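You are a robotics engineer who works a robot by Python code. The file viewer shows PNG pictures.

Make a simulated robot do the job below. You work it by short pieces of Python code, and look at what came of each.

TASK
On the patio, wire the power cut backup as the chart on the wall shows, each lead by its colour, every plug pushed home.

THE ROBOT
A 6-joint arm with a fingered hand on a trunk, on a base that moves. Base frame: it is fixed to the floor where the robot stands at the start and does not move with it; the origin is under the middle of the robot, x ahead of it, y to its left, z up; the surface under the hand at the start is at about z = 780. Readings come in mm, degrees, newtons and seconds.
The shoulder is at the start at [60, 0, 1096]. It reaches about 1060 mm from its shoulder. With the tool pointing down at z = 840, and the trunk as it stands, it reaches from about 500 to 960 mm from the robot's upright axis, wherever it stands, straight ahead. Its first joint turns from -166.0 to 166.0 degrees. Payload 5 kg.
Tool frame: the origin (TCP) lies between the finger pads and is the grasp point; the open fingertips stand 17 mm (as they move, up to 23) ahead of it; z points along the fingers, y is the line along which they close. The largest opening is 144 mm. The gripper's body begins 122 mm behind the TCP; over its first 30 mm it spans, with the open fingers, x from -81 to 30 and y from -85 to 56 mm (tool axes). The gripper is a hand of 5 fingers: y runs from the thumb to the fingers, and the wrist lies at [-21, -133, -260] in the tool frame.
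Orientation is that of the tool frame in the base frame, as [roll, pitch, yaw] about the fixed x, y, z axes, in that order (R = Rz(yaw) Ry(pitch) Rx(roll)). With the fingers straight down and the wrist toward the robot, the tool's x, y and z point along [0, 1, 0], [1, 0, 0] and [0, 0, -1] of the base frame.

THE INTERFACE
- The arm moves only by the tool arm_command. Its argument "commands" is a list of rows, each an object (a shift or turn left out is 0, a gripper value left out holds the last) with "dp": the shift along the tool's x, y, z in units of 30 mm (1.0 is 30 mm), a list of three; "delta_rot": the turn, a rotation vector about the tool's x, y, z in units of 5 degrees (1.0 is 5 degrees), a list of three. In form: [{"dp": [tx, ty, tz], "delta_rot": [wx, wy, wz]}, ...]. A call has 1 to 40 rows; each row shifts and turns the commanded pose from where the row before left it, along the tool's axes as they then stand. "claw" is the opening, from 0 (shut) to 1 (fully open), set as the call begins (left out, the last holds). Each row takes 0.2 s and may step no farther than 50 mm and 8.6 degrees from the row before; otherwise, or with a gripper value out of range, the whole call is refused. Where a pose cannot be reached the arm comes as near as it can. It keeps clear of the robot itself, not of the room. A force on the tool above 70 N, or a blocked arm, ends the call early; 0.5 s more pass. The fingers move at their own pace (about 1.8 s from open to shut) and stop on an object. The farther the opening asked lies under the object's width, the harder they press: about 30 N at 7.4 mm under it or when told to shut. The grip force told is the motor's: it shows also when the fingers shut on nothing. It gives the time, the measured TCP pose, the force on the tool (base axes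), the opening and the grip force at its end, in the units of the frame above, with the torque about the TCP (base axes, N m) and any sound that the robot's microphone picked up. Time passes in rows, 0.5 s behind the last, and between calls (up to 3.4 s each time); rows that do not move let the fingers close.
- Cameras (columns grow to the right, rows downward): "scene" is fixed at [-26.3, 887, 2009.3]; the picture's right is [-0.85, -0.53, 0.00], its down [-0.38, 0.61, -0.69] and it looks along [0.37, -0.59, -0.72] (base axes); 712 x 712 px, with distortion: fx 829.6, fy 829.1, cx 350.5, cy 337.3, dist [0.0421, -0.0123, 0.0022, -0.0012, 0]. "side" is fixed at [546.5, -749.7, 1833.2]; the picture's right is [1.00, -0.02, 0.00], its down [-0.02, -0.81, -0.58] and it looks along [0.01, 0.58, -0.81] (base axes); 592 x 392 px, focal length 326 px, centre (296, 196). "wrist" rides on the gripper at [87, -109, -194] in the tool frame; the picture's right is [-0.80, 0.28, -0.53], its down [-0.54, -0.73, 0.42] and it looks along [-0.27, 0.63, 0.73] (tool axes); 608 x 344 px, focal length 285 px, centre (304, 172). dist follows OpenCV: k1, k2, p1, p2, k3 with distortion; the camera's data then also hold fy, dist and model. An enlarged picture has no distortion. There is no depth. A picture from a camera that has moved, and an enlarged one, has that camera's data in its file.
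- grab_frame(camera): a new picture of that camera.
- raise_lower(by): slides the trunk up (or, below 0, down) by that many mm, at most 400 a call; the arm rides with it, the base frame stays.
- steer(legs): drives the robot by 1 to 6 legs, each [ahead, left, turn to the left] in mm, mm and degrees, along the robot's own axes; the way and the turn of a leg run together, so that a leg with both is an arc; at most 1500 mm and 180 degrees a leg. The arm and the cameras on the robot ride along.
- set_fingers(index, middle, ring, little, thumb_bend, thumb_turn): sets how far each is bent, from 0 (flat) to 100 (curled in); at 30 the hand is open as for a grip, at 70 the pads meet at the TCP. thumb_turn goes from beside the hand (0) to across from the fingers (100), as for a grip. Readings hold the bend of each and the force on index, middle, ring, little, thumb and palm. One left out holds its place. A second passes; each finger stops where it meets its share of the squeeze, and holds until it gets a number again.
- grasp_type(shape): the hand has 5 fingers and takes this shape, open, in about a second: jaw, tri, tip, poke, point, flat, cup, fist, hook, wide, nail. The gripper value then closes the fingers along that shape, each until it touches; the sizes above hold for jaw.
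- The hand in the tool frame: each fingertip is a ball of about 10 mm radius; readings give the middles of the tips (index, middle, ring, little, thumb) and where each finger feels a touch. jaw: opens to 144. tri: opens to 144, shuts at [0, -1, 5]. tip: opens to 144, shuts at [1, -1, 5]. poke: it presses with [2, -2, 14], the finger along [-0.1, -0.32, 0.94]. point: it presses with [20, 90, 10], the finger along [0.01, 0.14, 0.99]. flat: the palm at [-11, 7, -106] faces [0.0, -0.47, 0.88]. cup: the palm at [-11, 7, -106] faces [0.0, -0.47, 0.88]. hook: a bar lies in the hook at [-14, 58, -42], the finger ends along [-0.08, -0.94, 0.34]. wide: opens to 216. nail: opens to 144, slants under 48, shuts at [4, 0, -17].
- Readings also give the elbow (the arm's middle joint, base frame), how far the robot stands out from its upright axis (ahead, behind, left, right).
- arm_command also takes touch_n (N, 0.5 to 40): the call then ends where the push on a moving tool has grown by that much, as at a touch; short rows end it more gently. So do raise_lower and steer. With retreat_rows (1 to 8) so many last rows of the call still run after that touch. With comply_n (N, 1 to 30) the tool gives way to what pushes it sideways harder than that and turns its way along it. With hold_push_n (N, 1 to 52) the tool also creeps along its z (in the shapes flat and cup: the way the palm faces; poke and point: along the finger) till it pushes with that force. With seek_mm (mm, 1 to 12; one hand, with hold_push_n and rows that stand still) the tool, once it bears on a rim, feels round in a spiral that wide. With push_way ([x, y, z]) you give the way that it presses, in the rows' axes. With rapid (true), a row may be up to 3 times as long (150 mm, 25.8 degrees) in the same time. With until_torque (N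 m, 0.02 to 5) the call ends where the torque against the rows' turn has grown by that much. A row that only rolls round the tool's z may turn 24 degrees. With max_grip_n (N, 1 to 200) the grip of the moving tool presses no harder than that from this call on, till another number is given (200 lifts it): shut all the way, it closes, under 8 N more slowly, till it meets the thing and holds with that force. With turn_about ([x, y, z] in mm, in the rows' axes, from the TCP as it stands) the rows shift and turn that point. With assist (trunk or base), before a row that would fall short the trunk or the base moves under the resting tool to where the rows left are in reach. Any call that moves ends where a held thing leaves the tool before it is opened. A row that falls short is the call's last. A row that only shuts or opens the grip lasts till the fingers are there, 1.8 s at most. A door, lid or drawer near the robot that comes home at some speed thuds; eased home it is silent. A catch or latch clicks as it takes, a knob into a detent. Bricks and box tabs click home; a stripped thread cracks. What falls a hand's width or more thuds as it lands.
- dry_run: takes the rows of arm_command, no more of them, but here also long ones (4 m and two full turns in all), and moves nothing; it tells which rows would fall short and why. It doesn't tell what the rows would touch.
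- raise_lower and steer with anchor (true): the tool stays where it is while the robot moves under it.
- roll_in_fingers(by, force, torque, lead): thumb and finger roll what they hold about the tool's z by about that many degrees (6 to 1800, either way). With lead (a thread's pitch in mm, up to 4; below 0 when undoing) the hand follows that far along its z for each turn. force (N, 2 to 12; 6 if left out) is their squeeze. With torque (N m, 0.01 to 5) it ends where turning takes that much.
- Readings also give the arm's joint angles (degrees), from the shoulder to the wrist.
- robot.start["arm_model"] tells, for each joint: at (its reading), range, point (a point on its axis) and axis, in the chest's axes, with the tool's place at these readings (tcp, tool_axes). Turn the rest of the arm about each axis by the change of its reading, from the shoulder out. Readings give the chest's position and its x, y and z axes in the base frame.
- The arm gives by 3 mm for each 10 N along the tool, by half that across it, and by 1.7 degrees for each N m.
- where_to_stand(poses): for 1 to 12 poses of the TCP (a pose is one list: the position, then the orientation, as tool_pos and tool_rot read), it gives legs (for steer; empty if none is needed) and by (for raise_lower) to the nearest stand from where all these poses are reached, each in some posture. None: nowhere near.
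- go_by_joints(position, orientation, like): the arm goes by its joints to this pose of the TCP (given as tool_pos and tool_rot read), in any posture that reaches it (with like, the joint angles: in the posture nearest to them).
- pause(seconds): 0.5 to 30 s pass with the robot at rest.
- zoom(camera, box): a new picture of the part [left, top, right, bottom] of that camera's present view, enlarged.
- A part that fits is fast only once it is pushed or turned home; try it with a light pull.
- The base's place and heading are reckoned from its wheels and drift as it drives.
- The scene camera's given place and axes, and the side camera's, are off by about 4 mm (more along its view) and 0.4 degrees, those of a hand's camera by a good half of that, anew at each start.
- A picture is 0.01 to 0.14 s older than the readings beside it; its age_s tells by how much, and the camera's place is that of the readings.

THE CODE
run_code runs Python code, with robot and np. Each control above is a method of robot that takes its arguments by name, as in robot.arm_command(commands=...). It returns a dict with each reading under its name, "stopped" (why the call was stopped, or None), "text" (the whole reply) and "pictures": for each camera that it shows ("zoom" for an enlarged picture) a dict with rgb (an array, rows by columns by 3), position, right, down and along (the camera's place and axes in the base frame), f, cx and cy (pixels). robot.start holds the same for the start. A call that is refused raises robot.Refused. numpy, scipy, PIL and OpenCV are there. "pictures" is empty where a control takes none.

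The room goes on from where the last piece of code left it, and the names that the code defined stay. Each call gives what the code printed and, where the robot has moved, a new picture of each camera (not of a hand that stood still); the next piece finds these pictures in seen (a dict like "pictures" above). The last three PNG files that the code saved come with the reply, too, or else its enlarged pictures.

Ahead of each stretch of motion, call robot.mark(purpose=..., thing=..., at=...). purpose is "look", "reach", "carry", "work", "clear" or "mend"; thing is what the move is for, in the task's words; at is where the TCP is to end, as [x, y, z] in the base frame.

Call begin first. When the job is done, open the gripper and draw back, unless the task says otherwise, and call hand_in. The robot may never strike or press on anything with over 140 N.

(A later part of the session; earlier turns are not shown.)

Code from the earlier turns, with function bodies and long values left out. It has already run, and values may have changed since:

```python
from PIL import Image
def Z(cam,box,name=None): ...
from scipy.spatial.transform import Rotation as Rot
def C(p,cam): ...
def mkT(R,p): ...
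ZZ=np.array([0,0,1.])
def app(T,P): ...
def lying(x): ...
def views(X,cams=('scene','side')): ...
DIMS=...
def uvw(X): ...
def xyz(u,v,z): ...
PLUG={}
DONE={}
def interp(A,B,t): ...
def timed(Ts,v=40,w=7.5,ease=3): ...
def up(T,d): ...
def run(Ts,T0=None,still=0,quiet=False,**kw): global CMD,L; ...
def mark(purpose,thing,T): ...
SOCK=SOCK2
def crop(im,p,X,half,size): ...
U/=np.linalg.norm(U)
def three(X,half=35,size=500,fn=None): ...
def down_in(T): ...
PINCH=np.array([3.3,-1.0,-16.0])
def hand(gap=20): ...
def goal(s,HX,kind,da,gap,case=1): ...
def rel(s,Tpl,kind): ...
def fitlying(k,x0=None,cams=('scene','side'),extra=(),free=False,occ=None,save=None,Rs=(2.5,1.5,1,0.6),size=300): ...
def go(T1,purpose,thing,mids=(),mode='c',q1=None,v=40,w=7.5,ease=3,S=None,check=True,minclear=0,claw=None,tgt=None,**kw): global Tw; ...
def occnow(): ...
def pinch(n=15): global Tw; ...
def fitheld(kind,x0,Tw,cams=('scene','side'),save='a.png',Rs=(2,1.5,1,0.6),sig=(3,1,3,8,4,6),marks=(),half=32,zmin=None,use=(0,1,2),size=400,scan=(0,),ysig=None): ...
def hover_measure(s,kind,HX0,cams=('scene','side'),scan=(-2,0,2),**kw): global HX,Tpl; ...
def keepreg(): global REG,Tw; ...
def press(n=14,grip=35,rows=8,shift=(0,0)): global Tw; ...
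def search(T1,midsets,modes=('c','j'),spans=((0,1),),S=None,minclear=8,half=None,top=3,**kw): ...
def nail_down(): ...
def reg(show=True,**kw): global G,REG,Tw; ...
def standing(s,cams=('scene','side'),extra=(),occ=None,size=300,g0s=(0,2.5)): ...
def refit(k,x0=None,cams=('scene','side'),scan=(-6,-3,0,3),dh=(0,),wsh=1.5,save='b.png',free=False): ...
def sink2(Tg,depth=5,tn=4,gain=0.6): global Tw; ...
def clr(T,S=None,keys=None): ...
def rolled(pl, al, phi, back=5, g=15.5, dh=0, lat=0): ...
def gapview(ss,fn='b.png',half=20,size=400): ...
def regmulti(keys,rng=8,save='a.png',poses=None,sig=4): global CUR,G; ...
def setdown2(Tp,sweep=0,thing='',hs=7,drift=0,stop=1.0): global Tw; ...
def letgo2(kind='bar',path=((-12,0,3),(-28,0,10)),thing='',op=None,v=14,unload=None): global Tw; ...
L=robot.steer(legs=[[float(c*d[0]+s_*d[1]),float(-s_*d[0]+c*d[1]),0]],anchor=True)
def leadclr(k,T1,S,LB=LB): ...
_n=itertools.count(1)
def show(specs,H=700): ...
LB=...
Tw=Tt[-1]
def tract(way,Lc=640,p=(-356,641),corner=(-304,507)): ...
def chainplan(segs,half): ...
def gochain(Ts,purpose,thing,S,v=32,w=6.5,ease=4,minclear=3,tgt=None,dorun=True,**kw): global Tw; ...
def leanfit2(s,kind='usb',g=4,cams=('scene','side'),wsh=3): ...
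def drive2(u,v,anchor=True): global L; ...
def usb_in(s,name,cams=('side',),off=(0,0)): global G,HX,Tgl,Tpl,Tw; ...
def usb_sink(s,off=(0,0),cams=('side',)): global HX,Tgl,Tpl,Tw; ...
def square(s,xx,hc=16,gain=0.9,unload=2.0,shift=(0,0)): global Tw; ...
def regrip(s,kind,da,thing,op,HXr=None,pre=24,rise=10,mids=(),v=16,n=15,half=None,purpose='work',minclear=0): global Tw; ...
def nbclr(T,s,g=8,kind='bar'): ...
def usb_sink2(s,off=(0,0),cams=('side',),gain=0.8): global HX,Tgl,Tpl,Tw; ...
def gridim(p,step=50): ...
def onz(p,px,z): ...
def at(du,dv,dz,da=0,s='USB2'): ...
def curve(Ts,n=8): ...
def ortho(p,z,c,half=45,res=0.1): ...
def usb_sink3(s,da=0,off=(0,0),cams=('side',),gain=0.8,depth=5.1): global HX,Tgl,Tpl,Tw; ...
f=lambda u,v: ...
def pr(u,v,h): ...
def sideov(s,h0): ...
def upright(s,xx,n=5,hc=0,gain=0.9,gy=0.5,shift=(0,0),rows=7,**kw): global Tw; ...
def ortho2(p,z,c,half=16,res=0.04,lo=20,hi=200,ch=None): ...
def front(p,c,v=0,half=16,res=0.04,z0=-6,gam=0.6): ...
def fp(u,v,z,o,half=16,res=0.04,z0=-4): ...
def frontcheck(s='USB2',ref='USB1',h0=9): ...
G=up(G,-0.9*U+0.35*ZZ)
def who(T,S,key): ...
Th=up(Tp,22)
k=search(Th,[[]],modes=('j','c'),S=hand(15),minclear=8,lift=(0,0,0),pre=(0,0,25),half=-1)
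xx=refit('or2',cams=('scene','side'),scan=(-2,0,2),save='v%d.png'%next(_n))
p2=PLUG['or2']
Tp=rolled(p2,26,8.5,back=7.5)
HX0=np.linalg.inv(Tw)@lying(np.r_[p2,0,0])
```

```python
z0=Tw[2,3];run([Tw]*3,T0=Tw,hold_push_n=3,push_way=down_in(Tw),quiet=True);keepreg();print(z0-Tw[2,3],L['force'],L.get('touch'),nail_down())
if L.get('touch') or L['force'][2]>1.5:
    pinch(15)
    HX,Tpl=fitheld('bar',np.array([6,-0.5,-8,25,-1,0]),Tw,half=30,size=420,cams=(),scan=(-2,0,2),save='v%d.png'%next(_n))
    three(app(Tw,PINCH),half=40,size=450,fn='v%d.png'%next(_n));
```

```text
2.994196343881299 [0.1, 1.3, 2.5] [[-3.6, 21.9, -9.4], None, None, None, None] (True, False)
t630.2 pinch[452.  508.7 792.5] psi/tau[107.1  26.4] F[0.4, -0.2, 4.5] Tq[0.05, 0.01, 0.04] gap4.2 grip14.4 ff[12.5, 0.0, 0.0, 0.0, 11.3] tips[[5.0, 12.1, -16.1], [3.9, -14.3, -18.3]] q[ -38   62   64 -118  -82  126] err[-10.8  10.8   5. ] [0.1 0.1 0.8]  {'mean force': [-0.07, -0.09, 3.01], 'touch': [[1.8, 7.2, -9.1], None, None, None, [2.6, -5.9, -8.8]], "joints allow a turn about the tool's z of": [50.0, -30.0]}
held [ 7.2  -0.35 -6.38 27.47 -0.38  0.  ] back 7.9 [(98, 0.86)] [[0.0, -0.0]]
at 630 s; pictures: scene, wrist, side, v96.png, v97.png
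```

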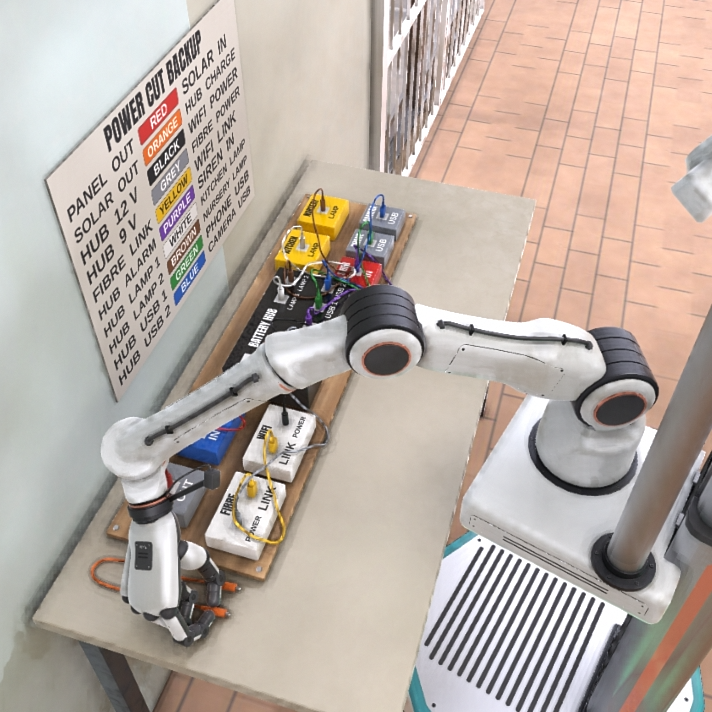

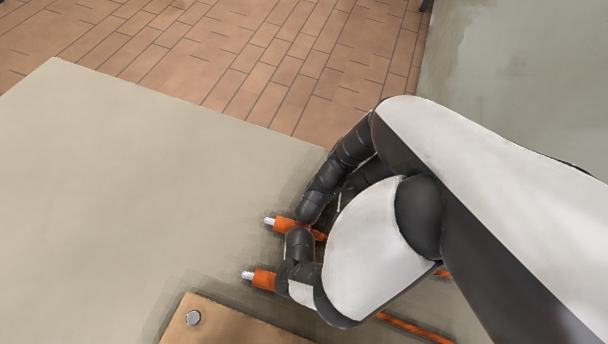

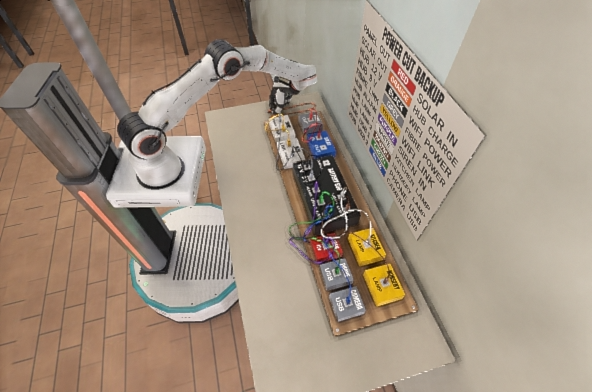

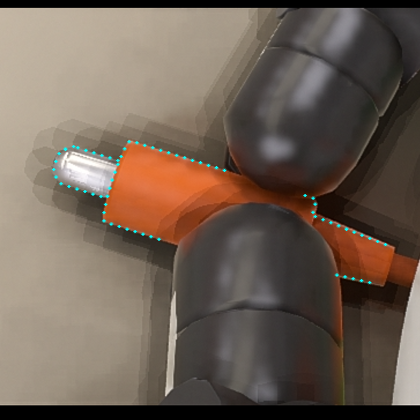

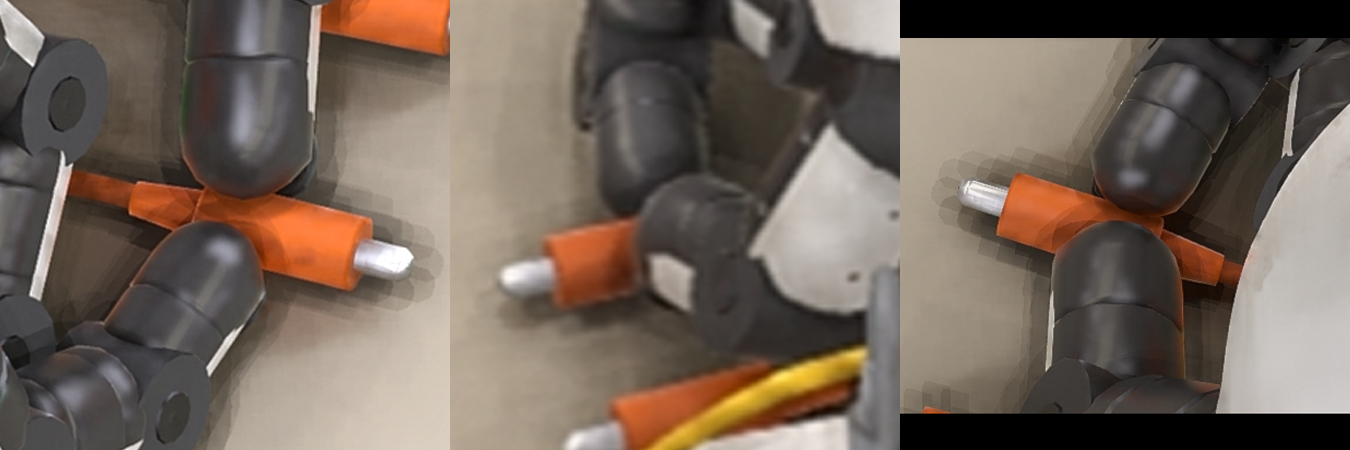

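```python
G=up(G,4.0*ZZ);keepreg();print(app(Tw,PINCH)-app(Tp,PINCH))
HXp=np.array([6.3,-0.2,-5.8,23.5,-1.5,0])
Tg=goal('SOL_OUT',HXp,'bar',6,22);print(clr(goal('SOL_OUT',HXp,'bar',6,-9),hand(7)))
k=search(Tg,[[xyz(-355,520,915),xyz(-265,600,1005),xyz(-120,660,1000)],[xyz(-355,520,915),xyz(-250,610,1015),xyz(-90,675,990)]],modes=('j',),S=hand(7),minclear=-3,lift=(0,0,25),pre=(0,0,30),half=-1)
leadclr(k,Tg,hand(7),{'left':np.array([[-262,505,780],[0,600,910]]),'red':LB['red'],'hub':np.array([[20,560,780],[200,660,946]])})
```

```text
[ 1.06  0.63 -2.19]
[(4.6, 'relief W_POW'), (5.0, 'HUB'), (8.0, 'SOLAR'), (11.2, 'relief 12V')]
660 mids 1 j  {'ok': True, 'q': [2, 37, 118, -51, -74, -29], 'marg': 26, 'jump': 4, 'clear': (-3.0, 'TABLE', (3, 12, -15)), 'arm': 80, 'selfc': 17, 'rot': 115, 'jt': 398, 'mid': (38.0, 'relief SOL_IN')}
662 mids 0 j  {'ok': True, 'q': [2, 37, 118, -51, -74, -29], 'marg': 26, 'jump': 4, 'clear': (-3.0, 'TABLE', (3, 12, -15)), 'arm': 80, 'selfc': 17, 'rot': 115, 'jt': 400, 'mid': (43.0, 'FIBRE')}
-365,574,790 ψ106 τ26 e-8 | -364,557,852 ψ109 τ23 e-3 | -350,520,925 ψ116 τ13 e8 | -287,578,1000 ψ121 τ-14 e18 | -213,628,1013 ψ123 τ-38 e19 | -109,667,995 ψ117 τ-56 e12 | -41,697,951 ψ112 τ-64 e4 | -22,706,882 ψ110 τ-66 e1
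left [43, 43, 41, 38, 37, 34, 34, 46, 67, 81, 87, 90, 92, 93, 83, 78, 71, 48, 21, 0]
red [40, 52, 62, 74, 92, 109, 111, 98, 80, 72, 67, 63, 58, 53, 48, 40, 23, -2, -28, -40]
hub [250, 256, 256, 255, 254, 247, 235, 220, 198, 173, 145, 116, 93, 75, 60, 46, 23, 0, -20, -34]
at 630 s; pictures: none, as the robot has not moved
```

```python
ok=go(Tg,'carry','orange plug to SOLAR OUT',S=hand(7),minclear=-4,v=30,w=6,ease=4,tgt=goal('SOL_OUT',HXp,'bar',6,-9),**k)
G=up(G,-2);keepreg();reg(rng=12)
e=hover_measure('SOL_OUT','bar',HXp,save='v%d.png'%next(_n))
show([('scene',(70,350,330,640)),('side',(250,90,350,190))],H=800)
```

```text
27 {'ok': True, 'q': [2, 37, 118, -51, -74, -29], 'marg': 26, 'jump': 3, 'clear': (-3.0, 'TABLE', (3, 12, -15)), 'arm': 80, 'selfc': 17, 'rot': 115, 'jt': 398, 'mid': (40.3, 'TABLE')}
t636.3 pinch[668.9 211.7 884.4] psi/tau[111.1 -66.7] F[-0.3, -0.2, 0.5] Tq[0.01, 0.02, 0.01] gap2.5 grip6.7 ff[7.2, 0.0, 0.0, 0.0, 6.3] tips[[4.8, 12.1, -15.1], [3.2, -13.3, -16.5]] q[  2  37 119 -51 -74 -29] err[-9.7 12.1  2.4] [ 0.1 -0.1  0.5]  {'touch': [[1.5, 5.1, -9.2], None, None, None, [1.8, -4.8, -10.0]], "joints allow a turn about the tool's z of": [250.0, -80.0]}
pnp [ 0.01 -3.12 -0.64  0.16 -0.07 -0.11] sd [0.03 0.09 0.02] PANEL:0.8 SOL_IN:0.8 SOL_OUT:0.5 12V:0.5 W_LINK:0.1 W_POW:0.8 
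pnp [-0.04  0.16  0.05 -0.01 -0.05  0.  ] sd [0.03 0.11 0.03] PANEL:0.8 SOL_IN:0.8 12V:0.6 W_LINK:0.1 W_POW:0.8 
held [ 7.36  0.13 -5.92 19.35 -2.46 -0.  ] back 7.1 [(92, 0.73), (35, 0.97)] [[0.0, -0.0], [-0.0, 0.0], [0.0, 0.0]]
tip-socket (u,v,z) [ 3.08 -3.48 20.13] lean(u,v) deg [ 1.4 -3.7] yaw 6.1
at 637 s; pictures: scene, wrist, side, v98.png, v99.png
```

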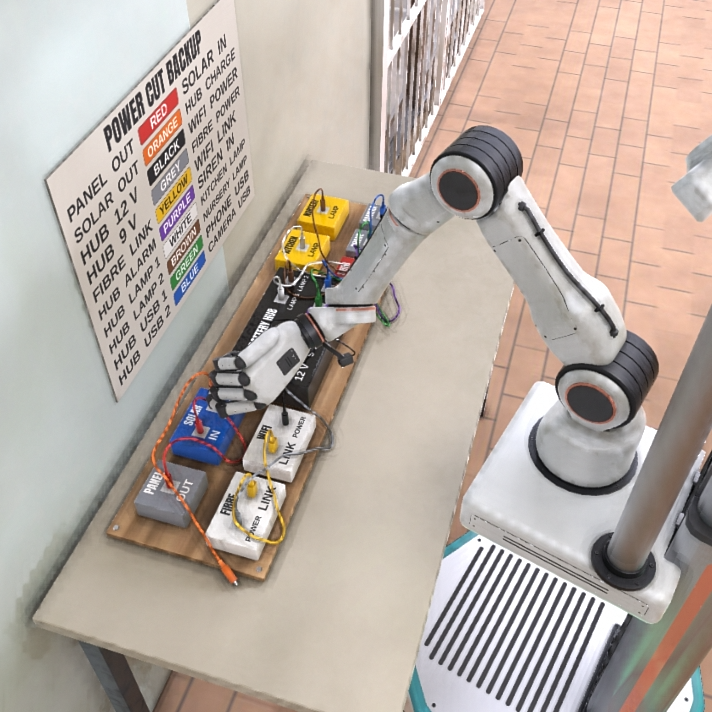

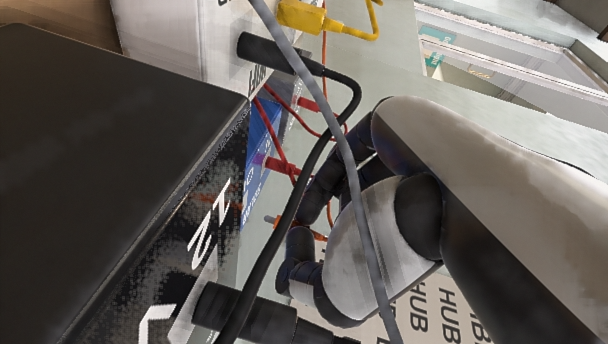

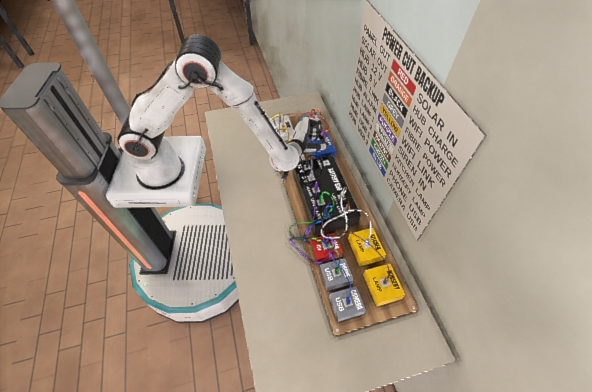

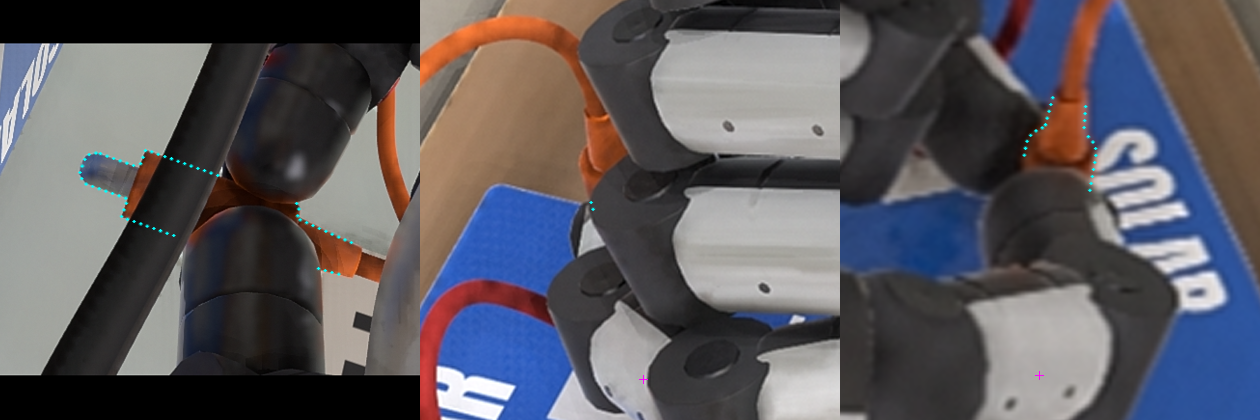

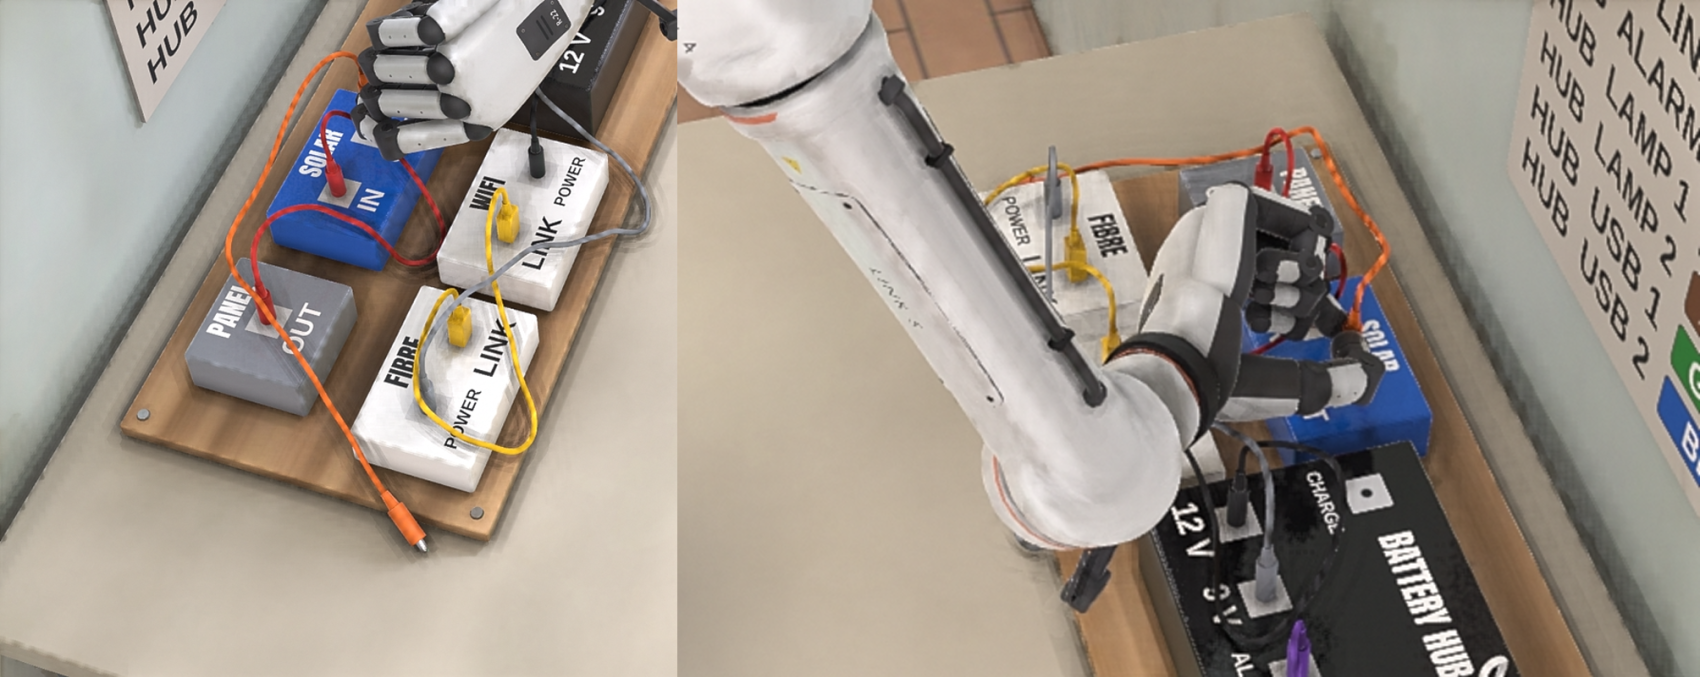

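```python
def steeper(T,c,a):
    y=T[:3,1].copy();R=Rot.from_rotvec(np.radians(a)*y).as_matrix()
    if (R@T[:3,2])[2]*np.sign(a)>T[2,2]*np.sign(a): R=R.T
    return mkT(R,c-R@c)@T
for a in(0,2,3,4,5):
    for da in(4,7,10):
        T=steeper(goal('SOL_OUT',HX,'bar',da,-9),app(goal('SOL_OUT',HX,'bar',da,-9),[1.6,0,-9.5]),a);print(a,da,clr(T,hand(5))[:3])
```

```text
0 4 [(-3.4, 'relief W_POW'), (4.4, 'HUB'), (8.4, 'SOLAR')]
0 7 [(-2.9, 'relief W_POW'), (2.7, 'HUB'), (6.0, 'relief 12V')]
0 10 [(-0.7, 'relief W_POW'), (1.2, 'HUB'), (1.6, 'relief 12V')]
2 4 [(0.7, 'relief W_POW'), (5.3, 'HUB'), (8.8, 'SOLAR')]
2 7 [(1.2, 'relief W_POW'), (3.7, 'HUB'), (7.2, 'relief 12V')]
2 10 [(2.3, 'HUB'), (3.1, 'relief 12V'), (3.2, 'relief W_POW')]
3 4 [(2.9, 'relief W_POW'), (5.6, 'HUB'), (9.1, 'SOLAR')]
3 7 [(3.3, 'relief W_POW'), (4.1, 'HUB'), (8.0, 'relief 12V')]
3 10 [(2.8, 'HUB'), (3.3, 'relief 12V'), (5.1, 'relief W_POW')]
4 4 [(5.0, 'relief W_POW'), (6.0, 'HUB'), (9.3, 'SOLAR')]
4 7 [(4.5, 'HUB'), (5.4, 'relief W_POW'), (8.9, 'relief 12V')]
4 10 [(3.2, 'HUB'), (3.7, 'relief 12V'), (7.1, 'relief W_POW')]
5 4 [(6.4, 'HUB'), (7.1, 'relief W_POW'), (9.5, 'SOLAR')]
5 7 [(4.9, 'HUB'), (7.6, 'relief W_POW'), (9.5, 'SOLAR')]
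5 10 [(3.7, 'HUB'), (4.2, 'relief 12V'), (9.1, 'relief W_POW')]
at 637 s; pictures: none, as the robot has not moved
```

```python
s='SOL_OUT';Tg=steeper(goal(s,HX,'bar',5,0),SOCK[s],3)
mark('work','orange plug into SOLAR OUT',up(Tg,-9))
run(timed([interp(Tw,up(Tg,3.5),t) for t in np.linspace(0,1,6)],v=6,w=2.5,ease=1.5),T0=Tw,quiet=True)
keepreg();G0=G.copy();r0=uvw(Tw[:3,3]-Tg[:3,3]);reg();r1=uvw(Tw[:3,3]-Tg[:3,3]);print('at 3.5: reading',r0,'camera',r1,L['force'],L['grasp_force'])
if np.linalg.norm(r1-r0)>2.5: G=G0;keepreg();print('kept reading')
HX,Tpl=fitheld('bar',HX,Tw,marks=[SOCK[s]],half=36,size=520,cams=('side',),sig=(2,1,2,4,3,3),save='v%d.png'%next(_n));e=rel(s,Tpl,'bar')
```

```text
pnp [-0.75 -0.26 -0.65 -0.03  0.19  0.  ] sd [0.09 0.6  0.14] W_LINK:0.3 W_POW:0.9 
at 3.5: reading [0.29 0.8  4.42] camera [ 0.35 -0.    3.72] [0.4, -0.7, 0.1] 7.0
held [ 7.47  0.38 -6.2  19.19 -1.66 -0.  ] back 7.1 [(99, 0.21), (33, 0.85)] [[0.0, -0.0], [0.0, -0.0]]
tip-socket (u,v,z) [-0.14 -0.41  3.75] lean(u,v) deg [-0.5 -3.2] yaw 5.2
at 638 s; pictures: scene, wrist, side, v100.png
```

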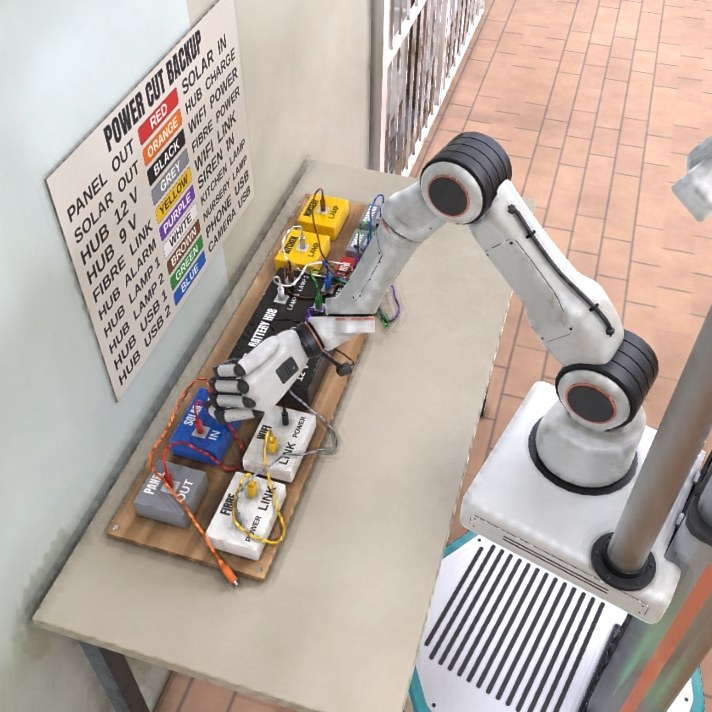

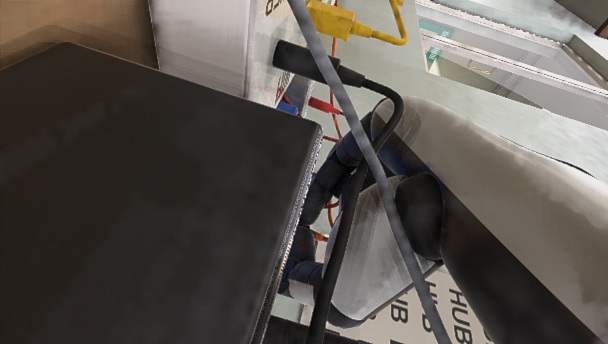

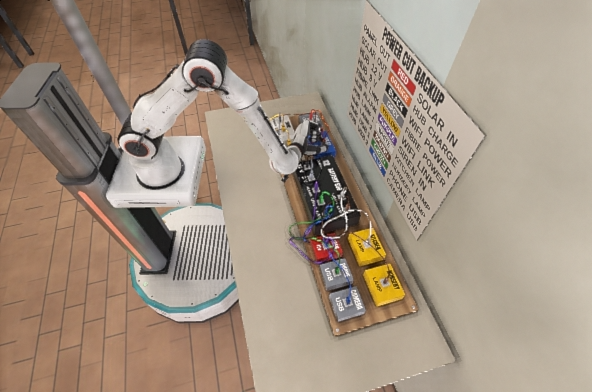

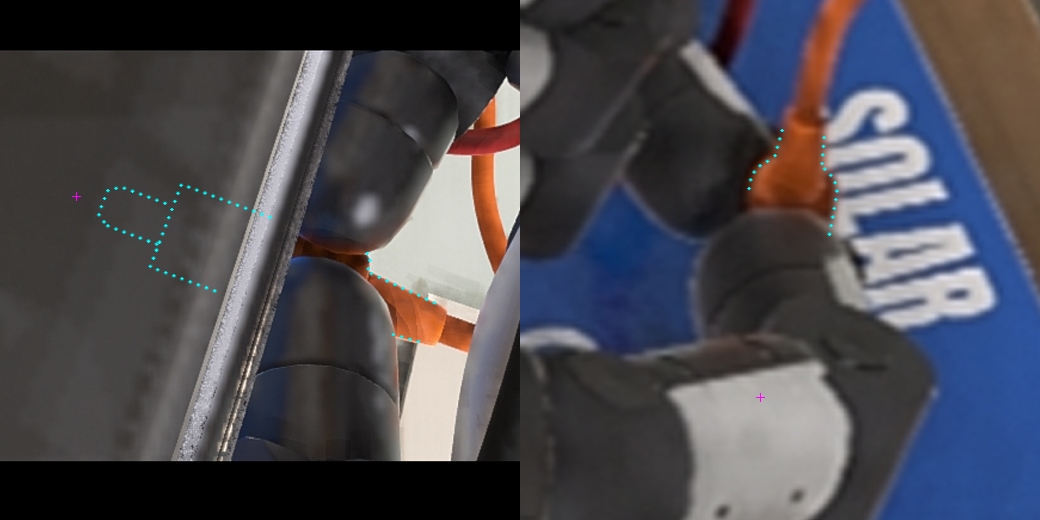

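```python
Tg=Tgl=up(Tw,-(app(Tpl,[0,0,DIMS['bar']['L']/2+DIMS['bar']['nL']])-SOCK[s])-0.25*U)
d=sink2(Tg,depth=5,gain=1.0);print(L['grasp_force'],L['touch'])
show([('scene',(190,365,260,435)),('side',(300,130,340,170))],H=600)
```

```text
entered: tool vs rim pose [ 0.34 -0.48 -3.73] F(u,v,z) [1.48 0.13 0.3 ] stop 
15.4 [[-0.3, 4.7, -9.2], None, None, None, [2.2, -5.8, -8.4]]
at 640 s; pictures: scene, wrist, side, v101.png
```

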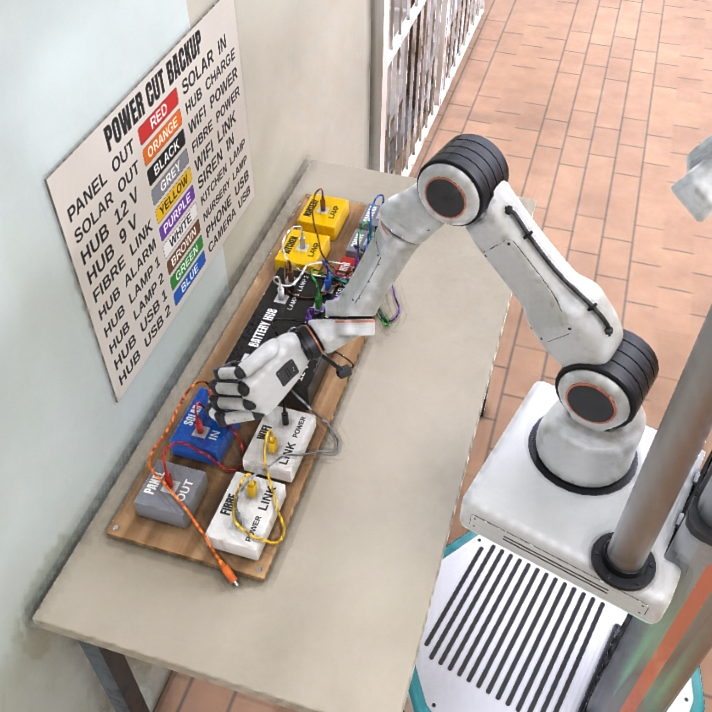

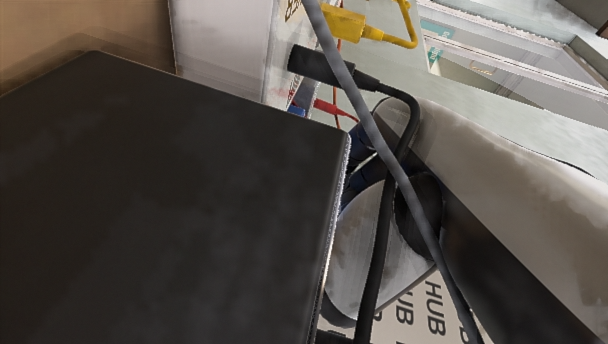

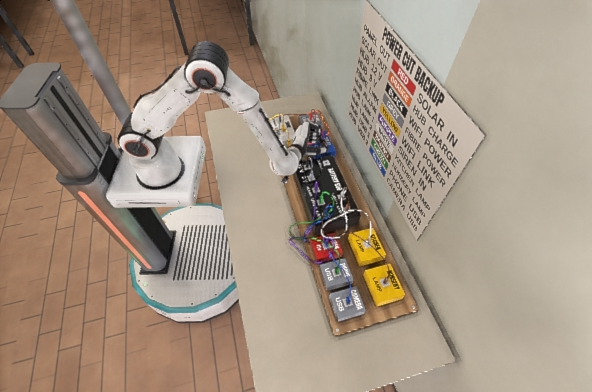

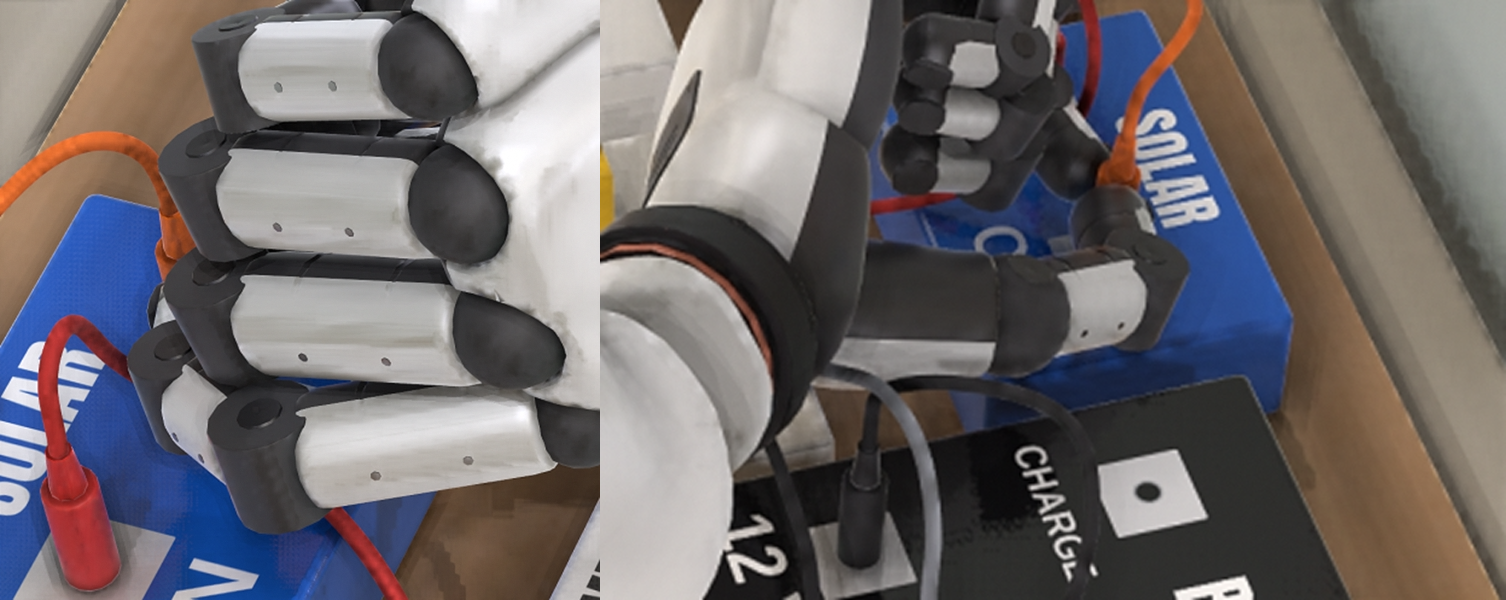

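```python
h=press(n=14,rows=11,grip=35,shift=(0.2,-1.4))
pb=views(SOCK[s]+25*ZZ,('side',))[0]
Image.fromarray(standing(s,cams=('scene','side'),occ=occnow(),size=450) if False else np.hstack([crop(np.asarray(p['rgb']).astype(np.uint8),p,SOCK[s]+25*ZZ,40,500) for p in views(SOCK[s]+25*ZZ)])).save('v%d.png'%next(_n))
print(uvw(Tw[:3,3]-Tgl[:3,3]))
```

```text
press: sank 6.8 F [0.8, -0.3, 10.4] mean [-0.02, -0.45, 9.96] grip 30.1 [[0.8, 5.2, -9.1], None, None, None, [0.6, -4.5, -8.5]] heard: snap 
[  0.94  -3.49 -10.52]
at 643 s; pictures: scene, wrist, side, v102.png
```

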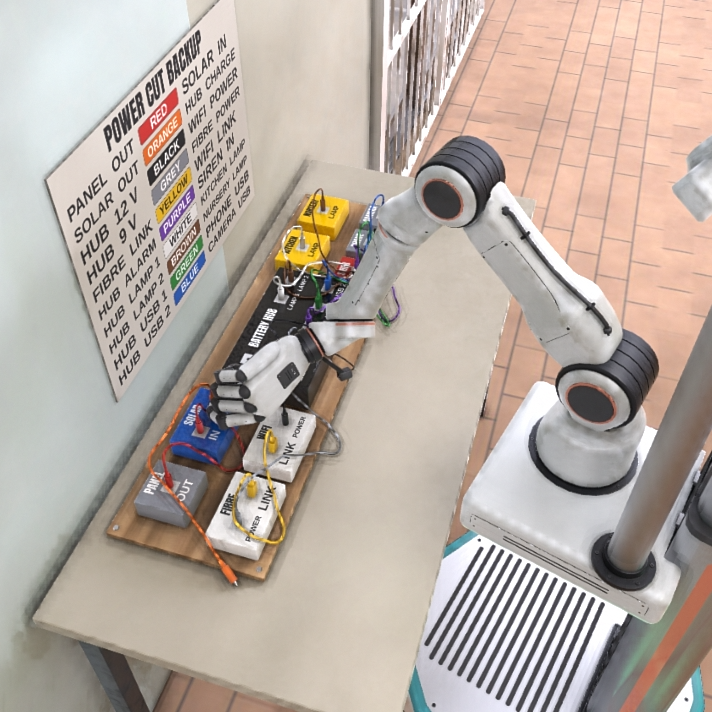

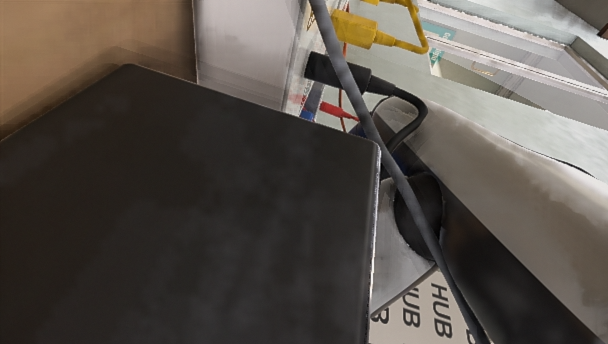

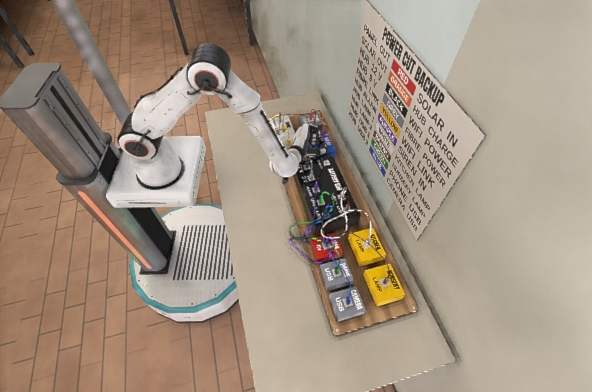

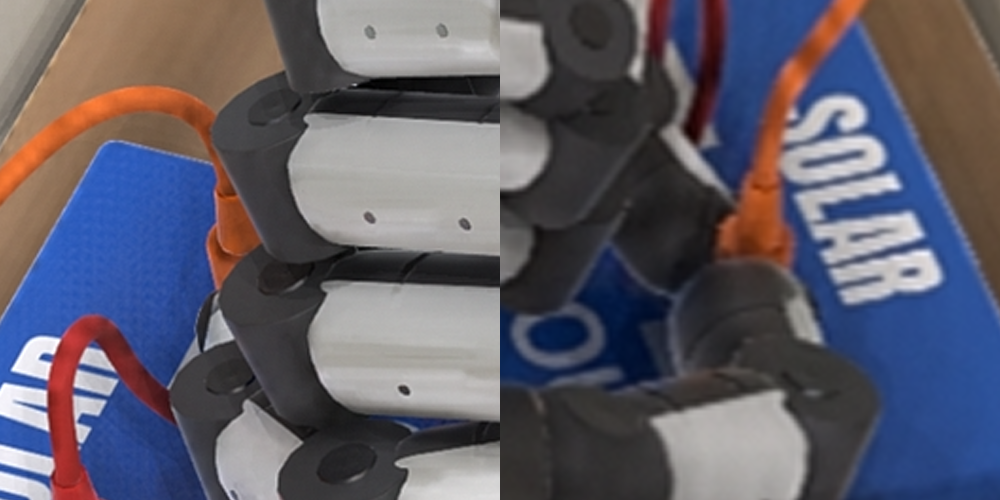

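```python
DONE['SOL_OUT']='or2';CUR='or'
Image.fromarray(standing('SOL_OUT',occ=occnow(),size=450)).save('v%d.png'%next(_n))
T=Tw.copy();h=T[:3,2].copy();h[2]=0;h/=np.linalg.norm(h);y=np.cross(ZZ,h)*np.sign(T[:3,1]@np.cross(ZZ,h));print(uvw(h),uvw(y))
for a,b,c in((0,0,2),(-7,0,8),(-14,0,22),(-22,2,50),(-35,10,95)):
    T1=up(T,a*h+b*y+c*ZZ);print((a,b,c),clr(T1,hand(15))[:3],nbclr(T1,'SOL_OUT',g=15.5))
```

```text
SOL_OUT gap 1.0 lean [-0.4  1.3] [(16, 0.75), (42, 0.93)]
[-0.11  0.99  0.  ] [-0.99 -0.11  0.  ]
(0, 0, 2) [(-1.1, 'plug SOL_OUT'), (1.1, 'HUB'), (2.4, 'relief SOL_OUT')] 3.0
(-7, 0, 8) [(3.4, 'plug SOL_OUT'), (3.5, 'HUB'), (6.8, 'relief W_POW')] 4.9
(-14, 0, 22) [(11.5, 'HUB'), (12.6, 'relief SOL_OUT'), (14.1, 'plug SOL_OUT')] 14.5
(-22, 2, 50) [(31.1, 'relief SOL_OUT'), (34.0, 'relief 12V'), (36.8, 'HUB')] 38.4
(-35, 10, 95) [(68.1, 'relief 12V'), (72.8, 'relief SOL_OUT'), (78.0, 'relief SOL_IN')] 83.6
at 643 s; pictures: v103.png
```

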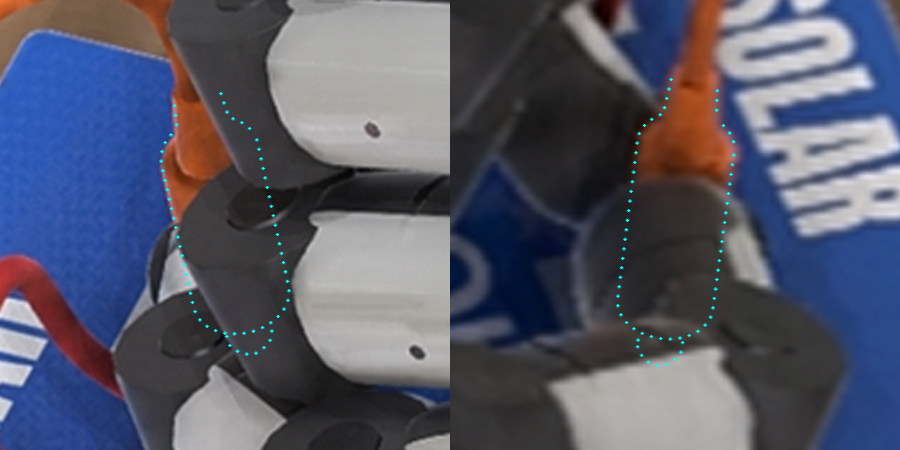

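```python
h=press(n=15,rows=7,grip=35)
Image.fromarray(standing('SOL_OUT',occ=occnow(),size=450)).save('v%d.png'%next(_n))
```

```text
press: sank 0.5 F [-0.6, -0.3, 14.7] mean [-0.82, -0.53, 14.33] grip 30.1 [[0.8, 5.4, -9.5], None, None, None, [0.3, -5.7, -8.1]] heard:  
SOL_OUT gap -0.0 lean [-0.5  1.6] [(17, 0.82), (41, 0.9)]
at 644 s; pictures: scene, wrist, side, v104.png
```

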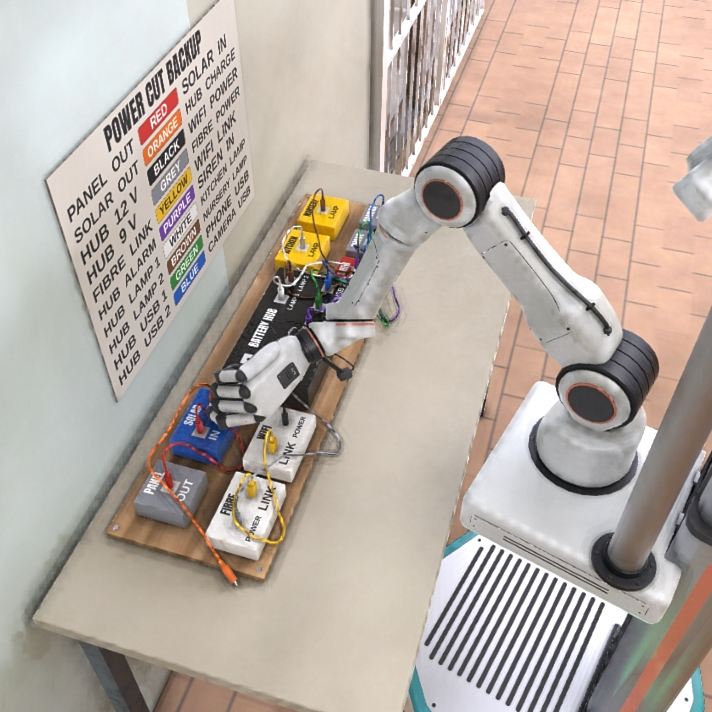

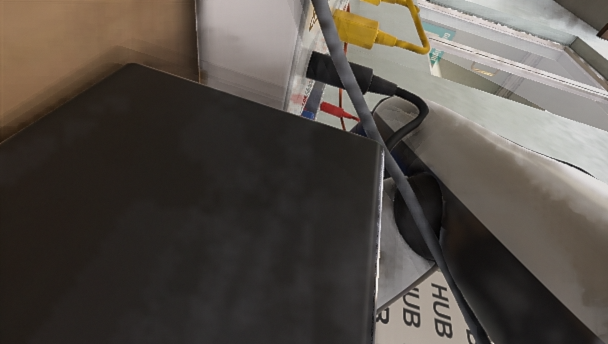

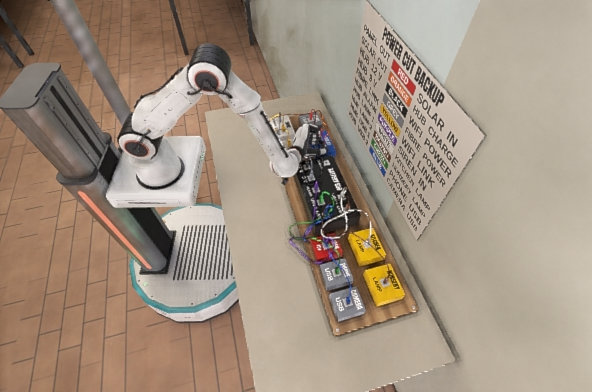

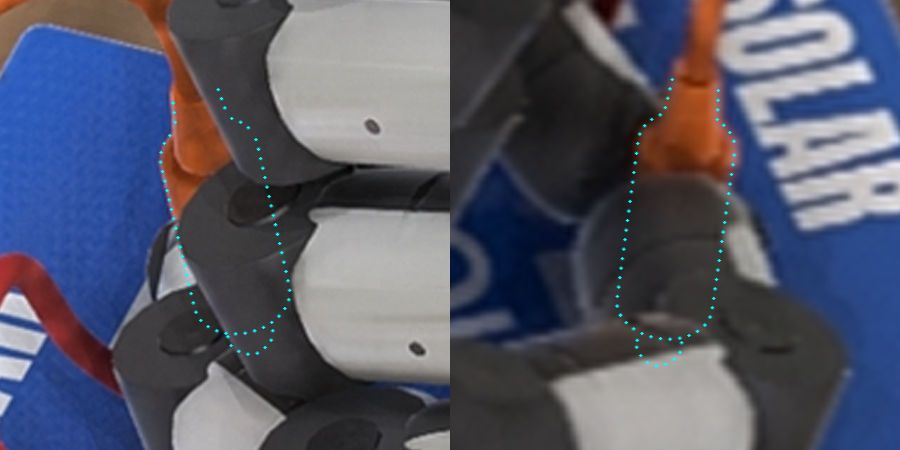

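```python
letgo2('bar',path=((-7,0,6),(-14,0,22),(-24,3,52),(-40,14,100)),thing='orange plug in SOLAR OUT',op=15,v=14)
reg(rng=8)
gapview(['SOL_OUT','SOL_IN','PANEL'],fn='v%d.png'%next(_n),size=450)
_=standing('SOL_OUT',occ=occnow())
X=xyz(-250,660,850)
pa=C(Z('scene',(120,370,300,600)),'scene');pb=C(Z('side',(255,95,345,160)),'side')
Image.fromarray(gridim(pa)).save('v%d.png'%next(_n));Image.fromarray(gridim(pb)).save('v%d.png'%next(_n))
```

```text
t646.9 pinch[627.3 212.3 949. ] psi/tau[110.2 -67.5] F[-0.9, -0.8, -0.3] Tq[0.02, 0.0, 0.0] gap16.0 grip0.1 ff[0.0, 0.1, 0.0, 0.0, 0.0] tips[[3.7, 18.1, -16.4], [2.9, -18.9, -17.8]] q[  2  24 128 -51 -74 -26] err[-8.2 16.3 -3.8] [-0.   0.   0.4]  {"joints allow a turn about the tool's z of": [250.0, -80.0]}
pnp [ 0.41  0.14 -0.02  0.02 -0.08  0.  ] sd [0.03 0.03 0.03] PANEL:0.8 SOL_IN:0.7 SOL_OUT:0.9 12V:0.2 F_LINK:0.5 W_LINK:0.8 W_POW:0.7 
SOL_OUT gap -0.4 lean [0.1 0.1] [(62, 0.84), (68, 1.0)]
at 647 s; pictures: scene, wrist, side, v105.png, v106.png, v107.png
```

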